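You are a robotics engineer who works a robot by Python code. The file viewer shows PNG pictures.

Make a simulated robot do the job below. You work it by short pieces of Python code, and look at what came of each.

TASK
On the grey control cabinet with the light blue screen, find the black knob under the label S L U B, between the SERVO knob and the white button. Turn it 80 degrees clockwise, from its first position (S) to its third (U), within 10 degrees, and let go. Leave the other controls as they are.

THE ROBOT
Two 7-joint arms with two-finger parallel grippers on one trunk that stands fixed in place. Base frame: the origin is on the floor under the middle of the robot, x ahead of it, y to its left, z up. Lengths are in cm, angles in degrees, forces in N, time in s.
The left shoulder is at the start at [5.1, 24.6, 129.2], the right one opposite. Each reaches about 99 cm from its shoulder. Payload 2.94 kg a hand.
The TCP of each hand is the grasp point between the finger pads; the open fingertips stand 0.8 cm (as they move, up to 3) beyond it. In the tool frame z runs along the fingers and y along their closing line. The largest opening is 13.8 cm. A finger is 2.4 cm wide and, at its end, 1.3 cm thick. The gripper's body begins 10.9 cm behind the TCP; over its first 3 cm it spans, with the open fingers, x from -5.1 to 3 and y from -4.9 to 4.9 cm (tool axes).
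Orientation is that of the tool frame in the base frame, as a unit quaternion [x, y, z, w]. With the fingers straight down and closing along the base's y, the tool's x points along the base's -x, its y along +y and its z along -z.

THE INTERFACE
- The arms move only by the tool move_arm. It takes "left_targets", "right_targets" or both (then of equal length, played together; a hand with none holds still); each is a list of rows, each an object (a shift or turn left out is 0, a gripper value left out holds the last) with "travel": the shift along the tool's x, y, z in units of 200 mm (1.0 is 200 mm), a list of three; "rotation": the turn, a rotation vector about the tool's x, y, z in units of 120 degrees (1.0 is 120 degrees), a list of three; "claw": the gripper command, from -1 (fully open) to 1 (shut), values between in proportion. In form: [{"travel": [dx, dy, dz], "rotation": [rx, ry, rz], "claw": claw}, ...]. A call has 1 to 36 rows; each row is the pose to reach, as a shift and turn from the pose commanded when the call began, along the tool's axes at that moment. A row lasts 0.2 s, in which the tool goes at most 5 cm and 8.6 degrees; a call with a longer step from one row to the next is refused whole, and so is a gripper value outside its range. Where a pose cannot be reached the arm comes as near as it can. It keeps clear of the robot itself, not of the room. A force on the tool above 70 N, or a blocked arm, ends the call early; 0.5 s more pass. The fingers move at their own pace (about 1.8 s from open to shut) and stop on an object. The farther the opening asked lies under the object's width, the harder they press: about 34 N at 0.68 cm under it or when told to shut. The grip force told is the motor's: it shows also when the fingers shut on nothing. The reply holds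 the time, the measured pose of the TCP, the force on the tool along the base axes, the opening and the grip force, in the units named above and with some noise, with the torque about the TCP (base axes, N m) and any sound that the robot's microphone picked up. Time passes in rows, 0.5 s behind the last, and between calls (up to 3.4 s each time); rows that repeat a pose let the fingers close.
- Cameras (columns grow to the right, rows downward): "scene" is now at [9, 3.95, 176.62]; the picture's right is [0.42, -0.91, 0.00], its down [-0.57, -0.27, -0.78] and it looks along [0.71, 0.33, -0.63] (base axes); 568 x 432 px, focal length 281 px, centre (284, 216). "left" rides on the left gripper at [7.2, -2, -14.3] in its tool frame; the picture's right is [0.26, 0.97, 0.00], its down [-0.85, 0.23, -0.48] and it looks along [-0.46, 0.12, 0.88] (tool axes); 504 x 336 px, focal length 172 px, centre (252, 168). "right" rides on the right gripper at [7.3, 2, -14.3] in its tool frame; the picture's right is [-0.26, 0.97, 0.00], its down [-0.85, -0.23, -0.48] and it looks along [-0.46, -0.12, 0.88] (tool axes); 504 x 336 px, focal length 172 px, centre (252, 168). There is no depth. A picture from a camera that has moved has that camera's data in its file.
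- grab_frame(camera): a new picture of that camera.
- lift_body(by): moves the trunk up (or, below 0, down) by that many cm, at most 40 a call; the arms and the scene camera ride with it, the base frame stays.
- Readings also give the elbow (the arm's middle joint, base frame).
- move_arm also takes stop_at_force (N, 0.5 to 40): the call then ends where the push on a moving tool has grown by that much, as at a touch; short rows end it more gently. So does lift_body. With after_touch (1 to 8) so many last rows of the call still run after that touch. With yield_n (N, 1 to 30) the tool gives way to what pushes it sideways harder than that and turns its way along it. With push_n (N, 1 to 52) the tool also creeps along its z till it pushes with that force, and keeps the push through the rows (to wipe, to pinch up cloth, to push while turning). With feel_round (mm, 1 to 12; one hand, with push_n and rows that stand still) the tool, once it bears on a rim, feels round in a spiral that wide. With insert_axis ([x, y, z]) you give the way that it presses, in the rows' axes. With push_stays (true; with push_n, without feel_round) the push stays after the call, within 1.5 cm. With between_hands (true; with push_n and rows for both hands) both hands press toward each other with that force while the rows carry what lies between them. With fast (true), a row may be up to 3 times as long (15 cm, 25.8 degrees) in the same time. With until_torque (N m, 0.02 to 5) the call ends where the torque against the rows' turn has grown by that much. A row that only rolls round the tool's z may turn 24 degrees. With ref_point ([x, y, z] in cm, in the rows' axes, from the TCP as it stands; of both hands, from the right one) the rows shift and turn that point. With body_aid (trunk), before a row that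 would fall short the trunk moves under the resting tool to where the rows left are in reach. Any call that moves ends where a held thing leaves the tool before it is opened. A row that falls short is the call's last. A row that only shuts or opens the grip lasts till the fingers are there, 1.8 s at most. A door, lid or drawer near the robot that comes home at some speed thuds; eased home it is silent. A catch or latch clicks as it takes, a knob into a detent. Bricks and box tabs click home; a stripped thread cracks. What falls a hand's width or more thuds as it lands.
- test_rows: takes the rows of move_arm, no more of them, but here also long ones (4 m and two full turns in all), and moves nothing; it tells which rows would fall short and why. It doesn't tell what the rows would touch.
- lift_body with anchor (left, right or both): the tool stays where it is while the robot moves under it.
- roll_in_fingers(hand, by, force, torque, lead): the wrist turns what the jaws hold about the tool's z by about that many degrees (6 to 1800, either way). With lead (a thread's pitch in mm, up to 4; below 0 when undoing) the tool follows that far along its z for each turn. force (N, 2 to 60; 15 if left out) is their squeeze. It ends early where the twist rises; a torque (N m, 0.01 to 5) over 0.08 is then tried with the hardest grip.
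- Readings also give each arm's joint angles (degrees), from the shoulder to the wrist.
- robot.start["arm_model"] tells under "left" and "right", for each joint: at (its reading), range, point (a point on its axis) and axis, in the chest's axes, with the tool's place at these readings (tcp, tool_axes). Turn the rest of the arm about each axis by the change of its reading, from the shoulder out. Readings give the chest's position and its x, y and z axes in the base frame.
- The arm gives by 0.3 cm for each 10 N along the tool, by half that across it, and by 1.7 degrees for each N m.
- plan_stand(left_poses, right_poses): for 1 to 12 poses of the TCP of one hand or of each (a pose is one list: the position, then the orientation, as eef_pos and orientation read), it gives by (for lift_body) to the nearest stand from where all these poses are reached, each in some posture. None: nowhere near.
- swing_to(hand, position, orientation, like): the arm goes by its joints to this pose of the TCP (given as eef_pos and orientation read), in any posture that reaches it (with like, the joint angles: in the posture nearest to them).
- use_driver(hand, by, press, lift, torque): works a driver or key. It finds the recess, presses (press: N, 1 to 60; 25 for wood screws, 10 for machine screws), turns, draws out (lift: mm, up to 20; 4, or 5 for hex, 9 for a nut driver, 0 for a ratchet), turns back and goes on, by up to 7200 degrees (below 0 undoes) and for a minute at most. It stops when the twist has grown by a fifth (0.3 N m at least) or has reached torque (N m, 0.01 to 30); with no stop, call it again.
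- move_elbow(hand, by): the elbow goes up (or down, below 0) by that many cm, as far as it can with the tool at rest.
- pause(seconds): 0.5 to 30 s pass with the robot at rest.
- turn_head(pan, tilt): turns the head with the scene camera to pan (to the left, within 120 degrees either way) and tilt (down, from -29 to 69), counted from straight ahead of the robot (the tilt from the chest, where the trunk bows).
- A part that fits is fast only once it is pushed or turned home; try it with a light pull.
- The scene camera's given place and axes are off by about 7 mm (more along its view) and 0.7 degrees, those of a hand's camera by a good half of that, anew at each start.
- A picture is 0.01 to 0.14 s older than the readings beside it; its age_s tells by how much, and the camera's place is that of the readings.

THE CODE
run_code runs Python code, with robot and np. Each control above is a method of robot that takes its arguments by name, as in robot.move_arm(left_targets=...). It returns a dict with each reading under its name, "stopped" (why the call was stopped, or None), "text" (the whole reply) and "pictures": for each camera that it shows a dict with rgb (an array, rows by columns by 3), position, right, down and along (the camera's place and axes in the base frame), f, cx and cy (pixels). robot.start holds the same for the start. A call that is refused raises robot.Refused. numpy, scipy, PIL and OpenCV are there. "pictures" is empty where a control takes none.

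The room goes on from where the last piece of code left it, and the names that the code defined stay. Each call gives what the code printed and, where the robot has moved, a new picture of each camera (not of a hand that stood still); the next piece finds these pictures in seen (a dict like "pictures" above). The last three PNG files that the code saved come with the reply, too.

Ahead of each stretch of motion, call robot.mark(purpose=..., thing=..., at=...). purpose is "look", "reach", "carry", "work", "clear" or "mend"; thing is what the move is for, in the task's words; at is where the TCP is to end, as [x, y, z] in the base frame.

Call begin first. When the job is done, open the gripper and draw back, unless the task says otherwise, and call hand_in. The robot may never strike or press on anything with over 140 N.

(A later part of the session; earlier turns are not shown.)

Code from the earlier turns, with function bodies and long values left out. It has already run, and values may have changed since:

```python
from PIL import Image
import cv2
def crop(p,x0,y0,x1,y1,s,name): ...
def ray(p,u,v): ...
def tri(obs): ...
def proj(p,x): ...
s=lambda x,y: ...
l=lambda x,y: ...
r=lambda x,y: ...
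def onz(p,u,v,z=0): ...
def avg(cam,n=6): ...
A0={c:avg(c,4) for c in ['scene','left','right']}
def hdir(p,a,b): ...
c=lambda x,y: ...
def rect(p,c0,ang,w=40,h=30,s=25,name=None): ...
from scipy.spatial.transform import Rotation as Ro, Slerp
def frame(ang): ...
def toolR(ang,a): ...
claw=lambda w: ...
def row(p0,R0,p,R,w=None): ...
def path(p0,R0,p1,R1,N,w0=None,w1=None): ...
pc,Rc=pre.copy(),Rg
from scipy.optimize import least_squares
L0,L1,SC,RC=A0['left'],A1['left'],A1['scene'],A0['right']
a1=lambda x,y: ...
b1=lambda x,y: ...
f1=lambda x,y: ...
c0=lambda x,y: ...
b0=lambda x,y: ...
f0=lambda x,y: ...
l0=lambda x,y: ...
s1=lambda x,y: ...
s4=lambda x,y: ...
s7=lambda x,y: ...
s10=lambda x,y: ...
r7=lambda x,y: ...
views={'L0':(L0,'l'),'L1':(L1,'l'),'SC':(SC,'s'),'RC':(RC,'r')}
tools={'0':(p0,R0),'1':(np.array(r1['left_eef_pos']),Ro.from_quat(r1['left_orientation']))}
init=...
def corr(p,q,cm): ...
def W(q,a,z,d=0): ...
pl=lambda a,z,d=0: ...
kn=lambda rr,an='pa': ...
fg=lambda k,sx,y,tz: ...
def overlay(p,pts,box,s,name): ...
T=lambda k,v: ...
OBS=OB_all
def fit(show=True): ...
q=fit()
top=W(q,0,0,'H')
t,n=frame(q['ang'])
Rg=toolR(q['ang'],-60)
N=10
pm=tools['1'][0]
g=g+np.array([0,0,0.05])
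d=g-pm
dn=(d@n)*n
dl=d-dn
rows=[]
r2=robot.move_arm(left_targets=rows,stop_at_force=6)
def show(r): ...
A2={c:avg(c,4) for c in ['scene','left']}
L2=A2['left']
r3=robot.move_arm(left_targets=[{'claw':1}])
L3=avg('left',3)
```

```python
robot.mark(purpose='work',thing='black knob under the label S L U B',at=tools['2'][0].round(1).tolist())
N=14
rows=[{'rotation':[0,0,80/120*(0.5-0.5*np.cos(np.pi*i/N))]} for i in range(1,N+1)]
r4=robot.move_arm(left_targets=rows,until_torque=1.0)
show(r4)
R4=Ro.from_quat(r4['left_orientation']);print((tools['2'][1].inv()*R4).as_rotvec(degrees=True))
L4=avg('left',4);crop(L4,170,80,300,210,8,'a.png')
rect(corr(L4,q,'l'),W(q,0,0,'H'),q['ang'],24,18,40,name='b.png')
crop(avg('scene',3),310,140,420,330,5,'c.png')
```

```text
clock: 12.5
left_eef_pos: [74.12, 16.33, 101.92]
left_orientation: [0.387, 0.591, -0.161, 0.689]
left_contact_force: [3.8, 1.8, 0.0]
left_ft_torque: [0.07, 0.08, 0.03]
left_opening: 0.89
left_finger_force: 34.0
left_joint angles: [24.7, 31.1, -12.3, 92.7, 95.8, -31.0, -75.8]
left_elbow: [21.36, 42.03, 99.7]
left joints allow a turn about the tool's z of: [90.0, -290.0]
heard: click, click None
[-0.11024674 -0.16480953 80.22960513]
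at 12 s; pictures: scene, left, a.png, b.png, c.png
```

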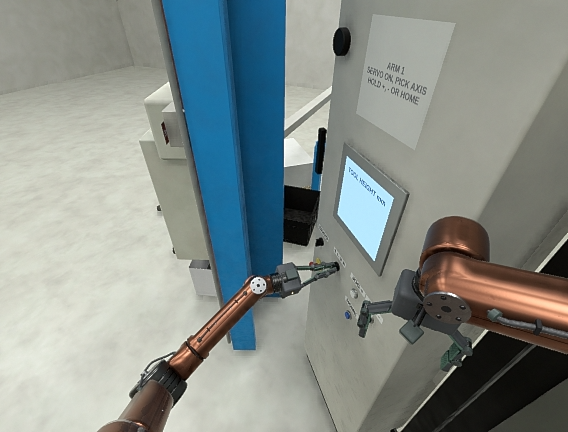

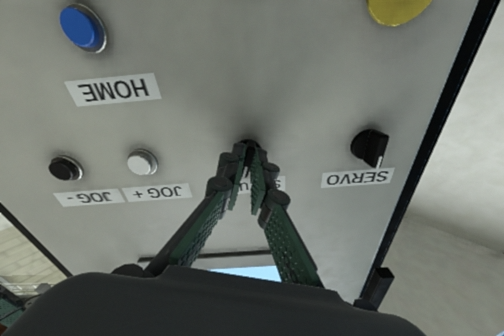

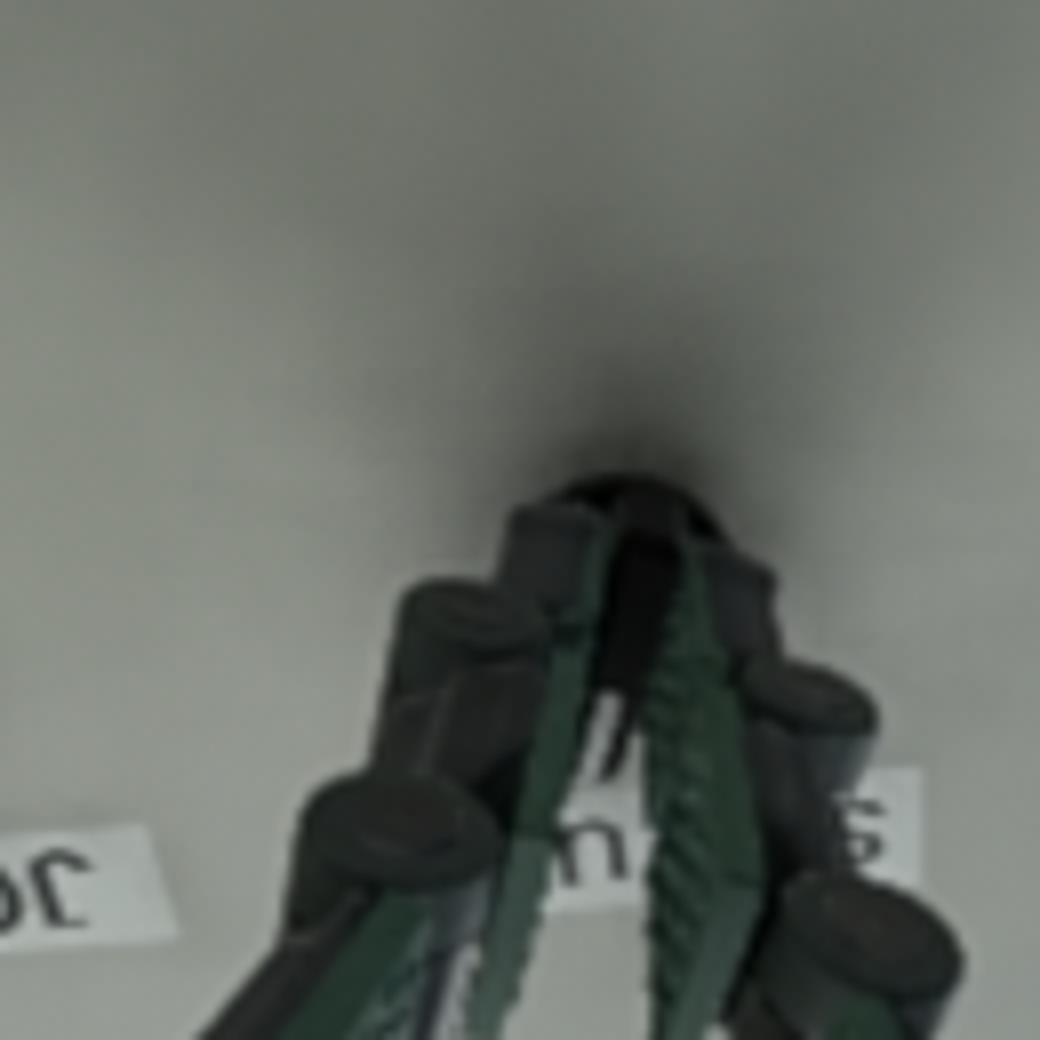

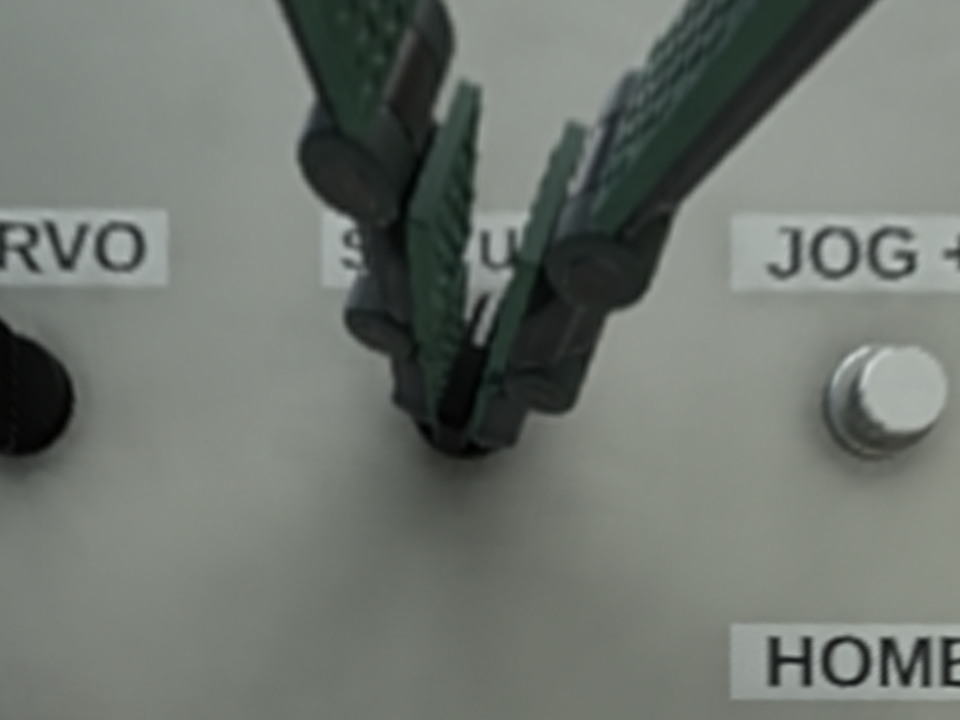

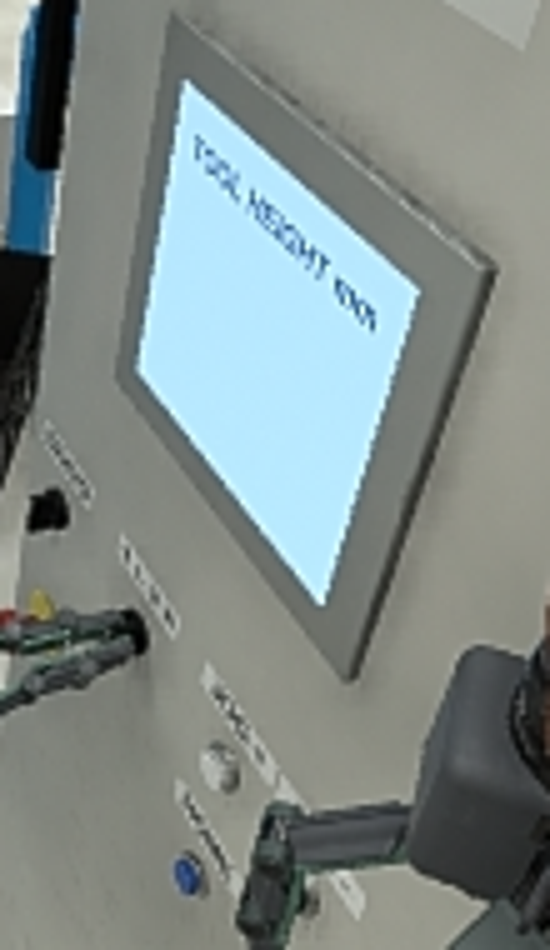

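```python
N=9
rows=[{'claw':claw(3.5)}]
for i in range(1,N+1):
    u=0.5-0.5*np.cos(np.pi*i/N)
    rows.append({'travel':[0,0,-14*u/20],'claw':claw(3.5+10.3*i/N)})
tx=robot.test_rows(left_targets=rows)['text'];print(tx)
if tx.startswith('every row'):
    robot.mark(purpose='clear',thing='black knob under the label S L U B',at=(np.array(r4['left_eef_pos'])-14*n).round(1).tolist())
    r5=robot.move_arm(left_targets=rows);show(r5)
    L5=avg('left',6);c5=corr(L5,q,'l')
    rect(c5,W(q,4,-3),q['ang'],48,28,22,name='a.png')
    def pointer(p,a0=0):
        im=rect(p,W(q,a0,0,'H'),q['ang'],8,8,60);return (255*(im/255.)**0.55).astype(np.uint8)
    ims=[]
    for p,a in[(corr(L1,q,'l'),-60),(c5,20)]:
        im=pointer(p);dv=np.array([np.sin(np.radians(a)),-np.cos(np.radians(a))])
        for sg in(1,-1):cv2.line(im,tuple((240+sg*130*dv).astype(int).tolist()),tuple((240+sg*230*dv).astype(int).tolist()),(255,0,0),1)
        ims.append(im)
    Image.fromarray(np.vstack([np.hstack(ims),np.hstack([pointer(corr(L0,q,'l'),-12.7),pointer(c5,-12.7)])])).save('b.png')
    S5=avg('scene',3)
    Image.fromarray(np.hstack([A0['scene']['rgb'][225:290,305:350],S5['rgb'][225:290,305:350]])).resize((1080,780),Image.BICUBIC).save('c.png')
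```

```text
every row is in reach
clock: 15.4
left_eef_pos: [64.41, 26.51, 102.11]
left_orientation: [0.389, 0.591, -0.164, 0.687]
left_contact_force: [0.8, 0.2, -0.6]
left_ft_torque: [-0.01, -0.01, 0.02]
left_opening: 13.81
left_finger_force: 0.1
left_joint angles: [8.8, 38.8, -0.1, 104.5, 107.2, -38.4, -80.8]
left_elbow: [11.19, 47.93, 99.87]
left joints allow a turn about the tool's z of: [90.0, -290.0] None
at 15 s; pictures: scene, left, a.png, b.png, c.png
```

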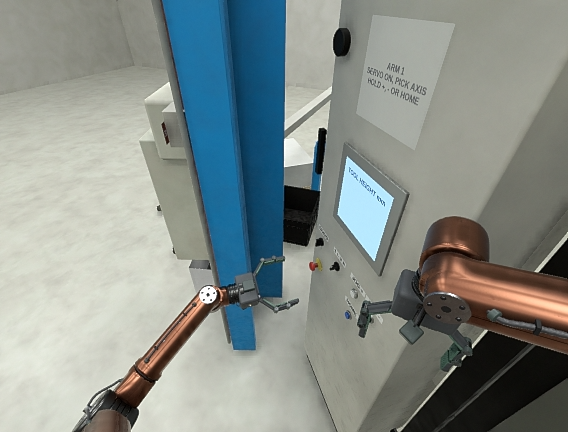

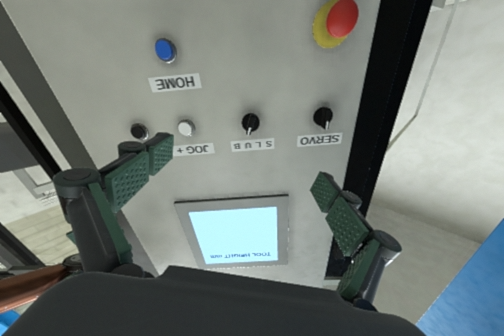

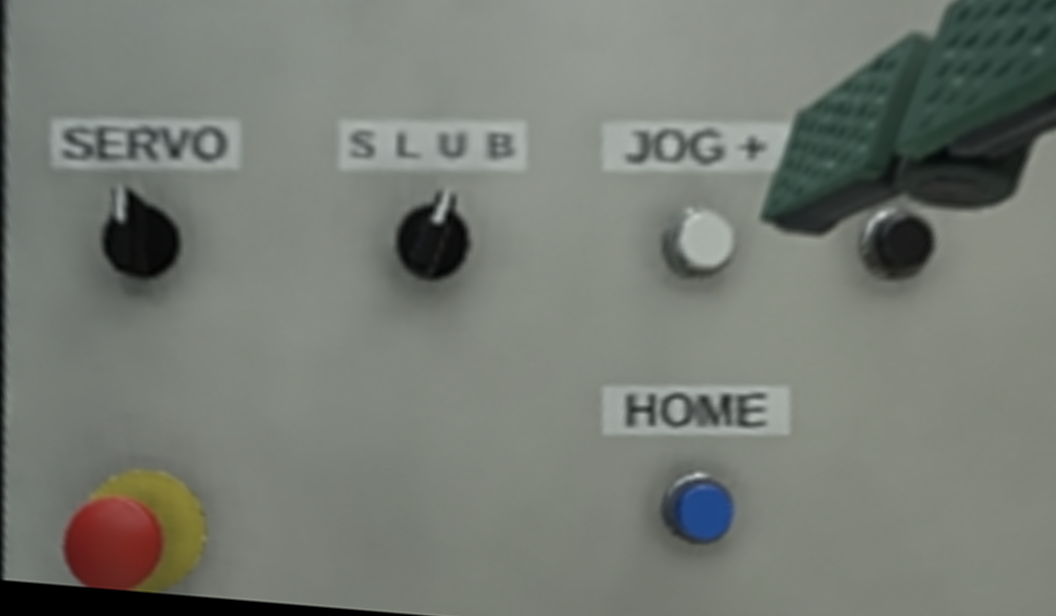

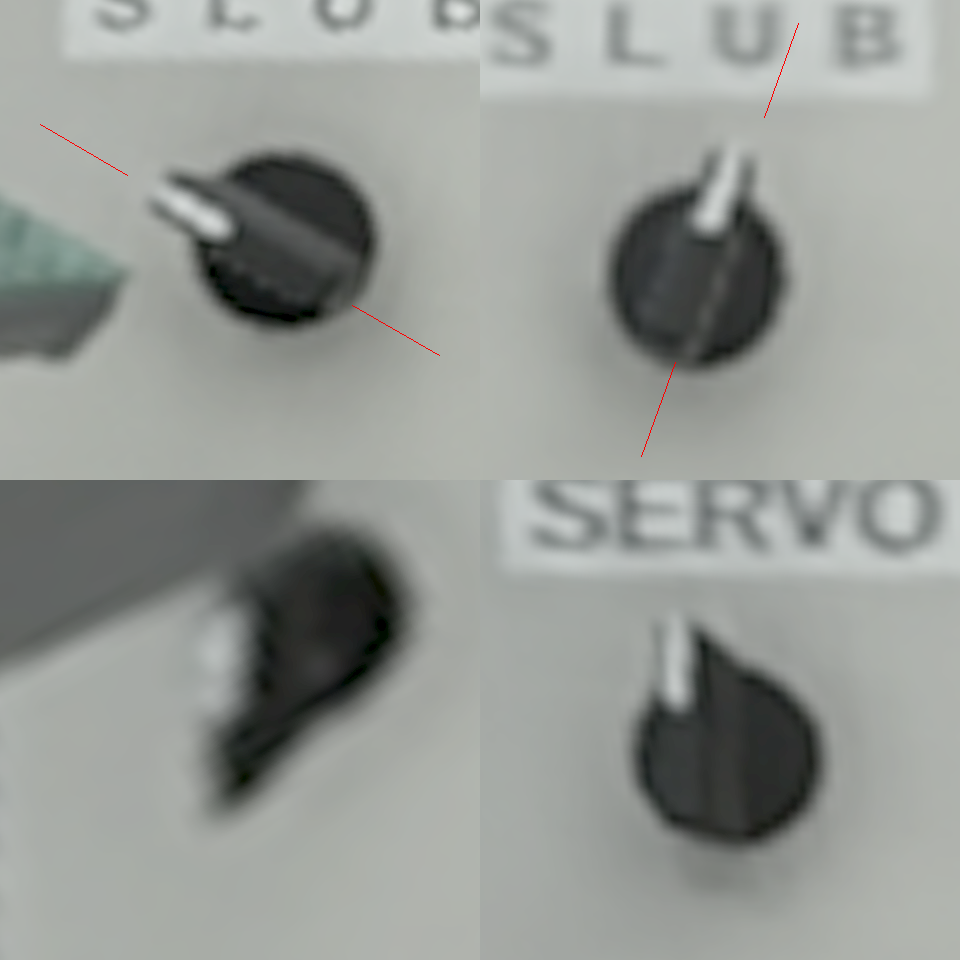

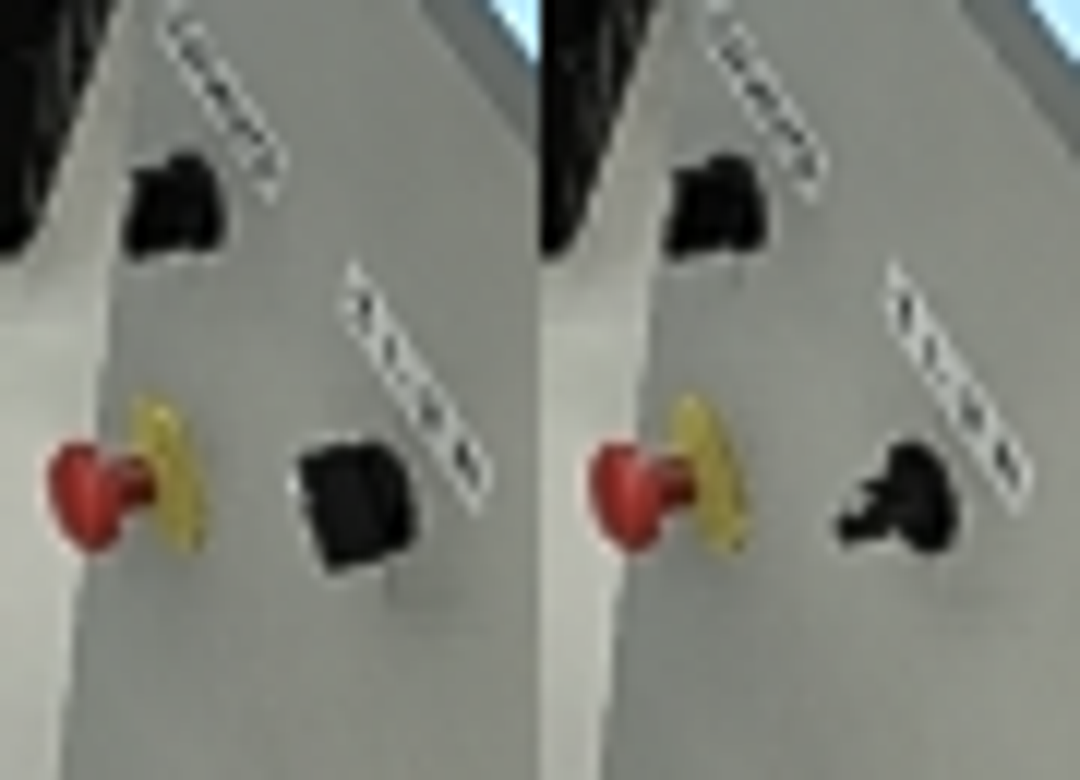

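Request:
hand_in()

```text
Handed in.
```

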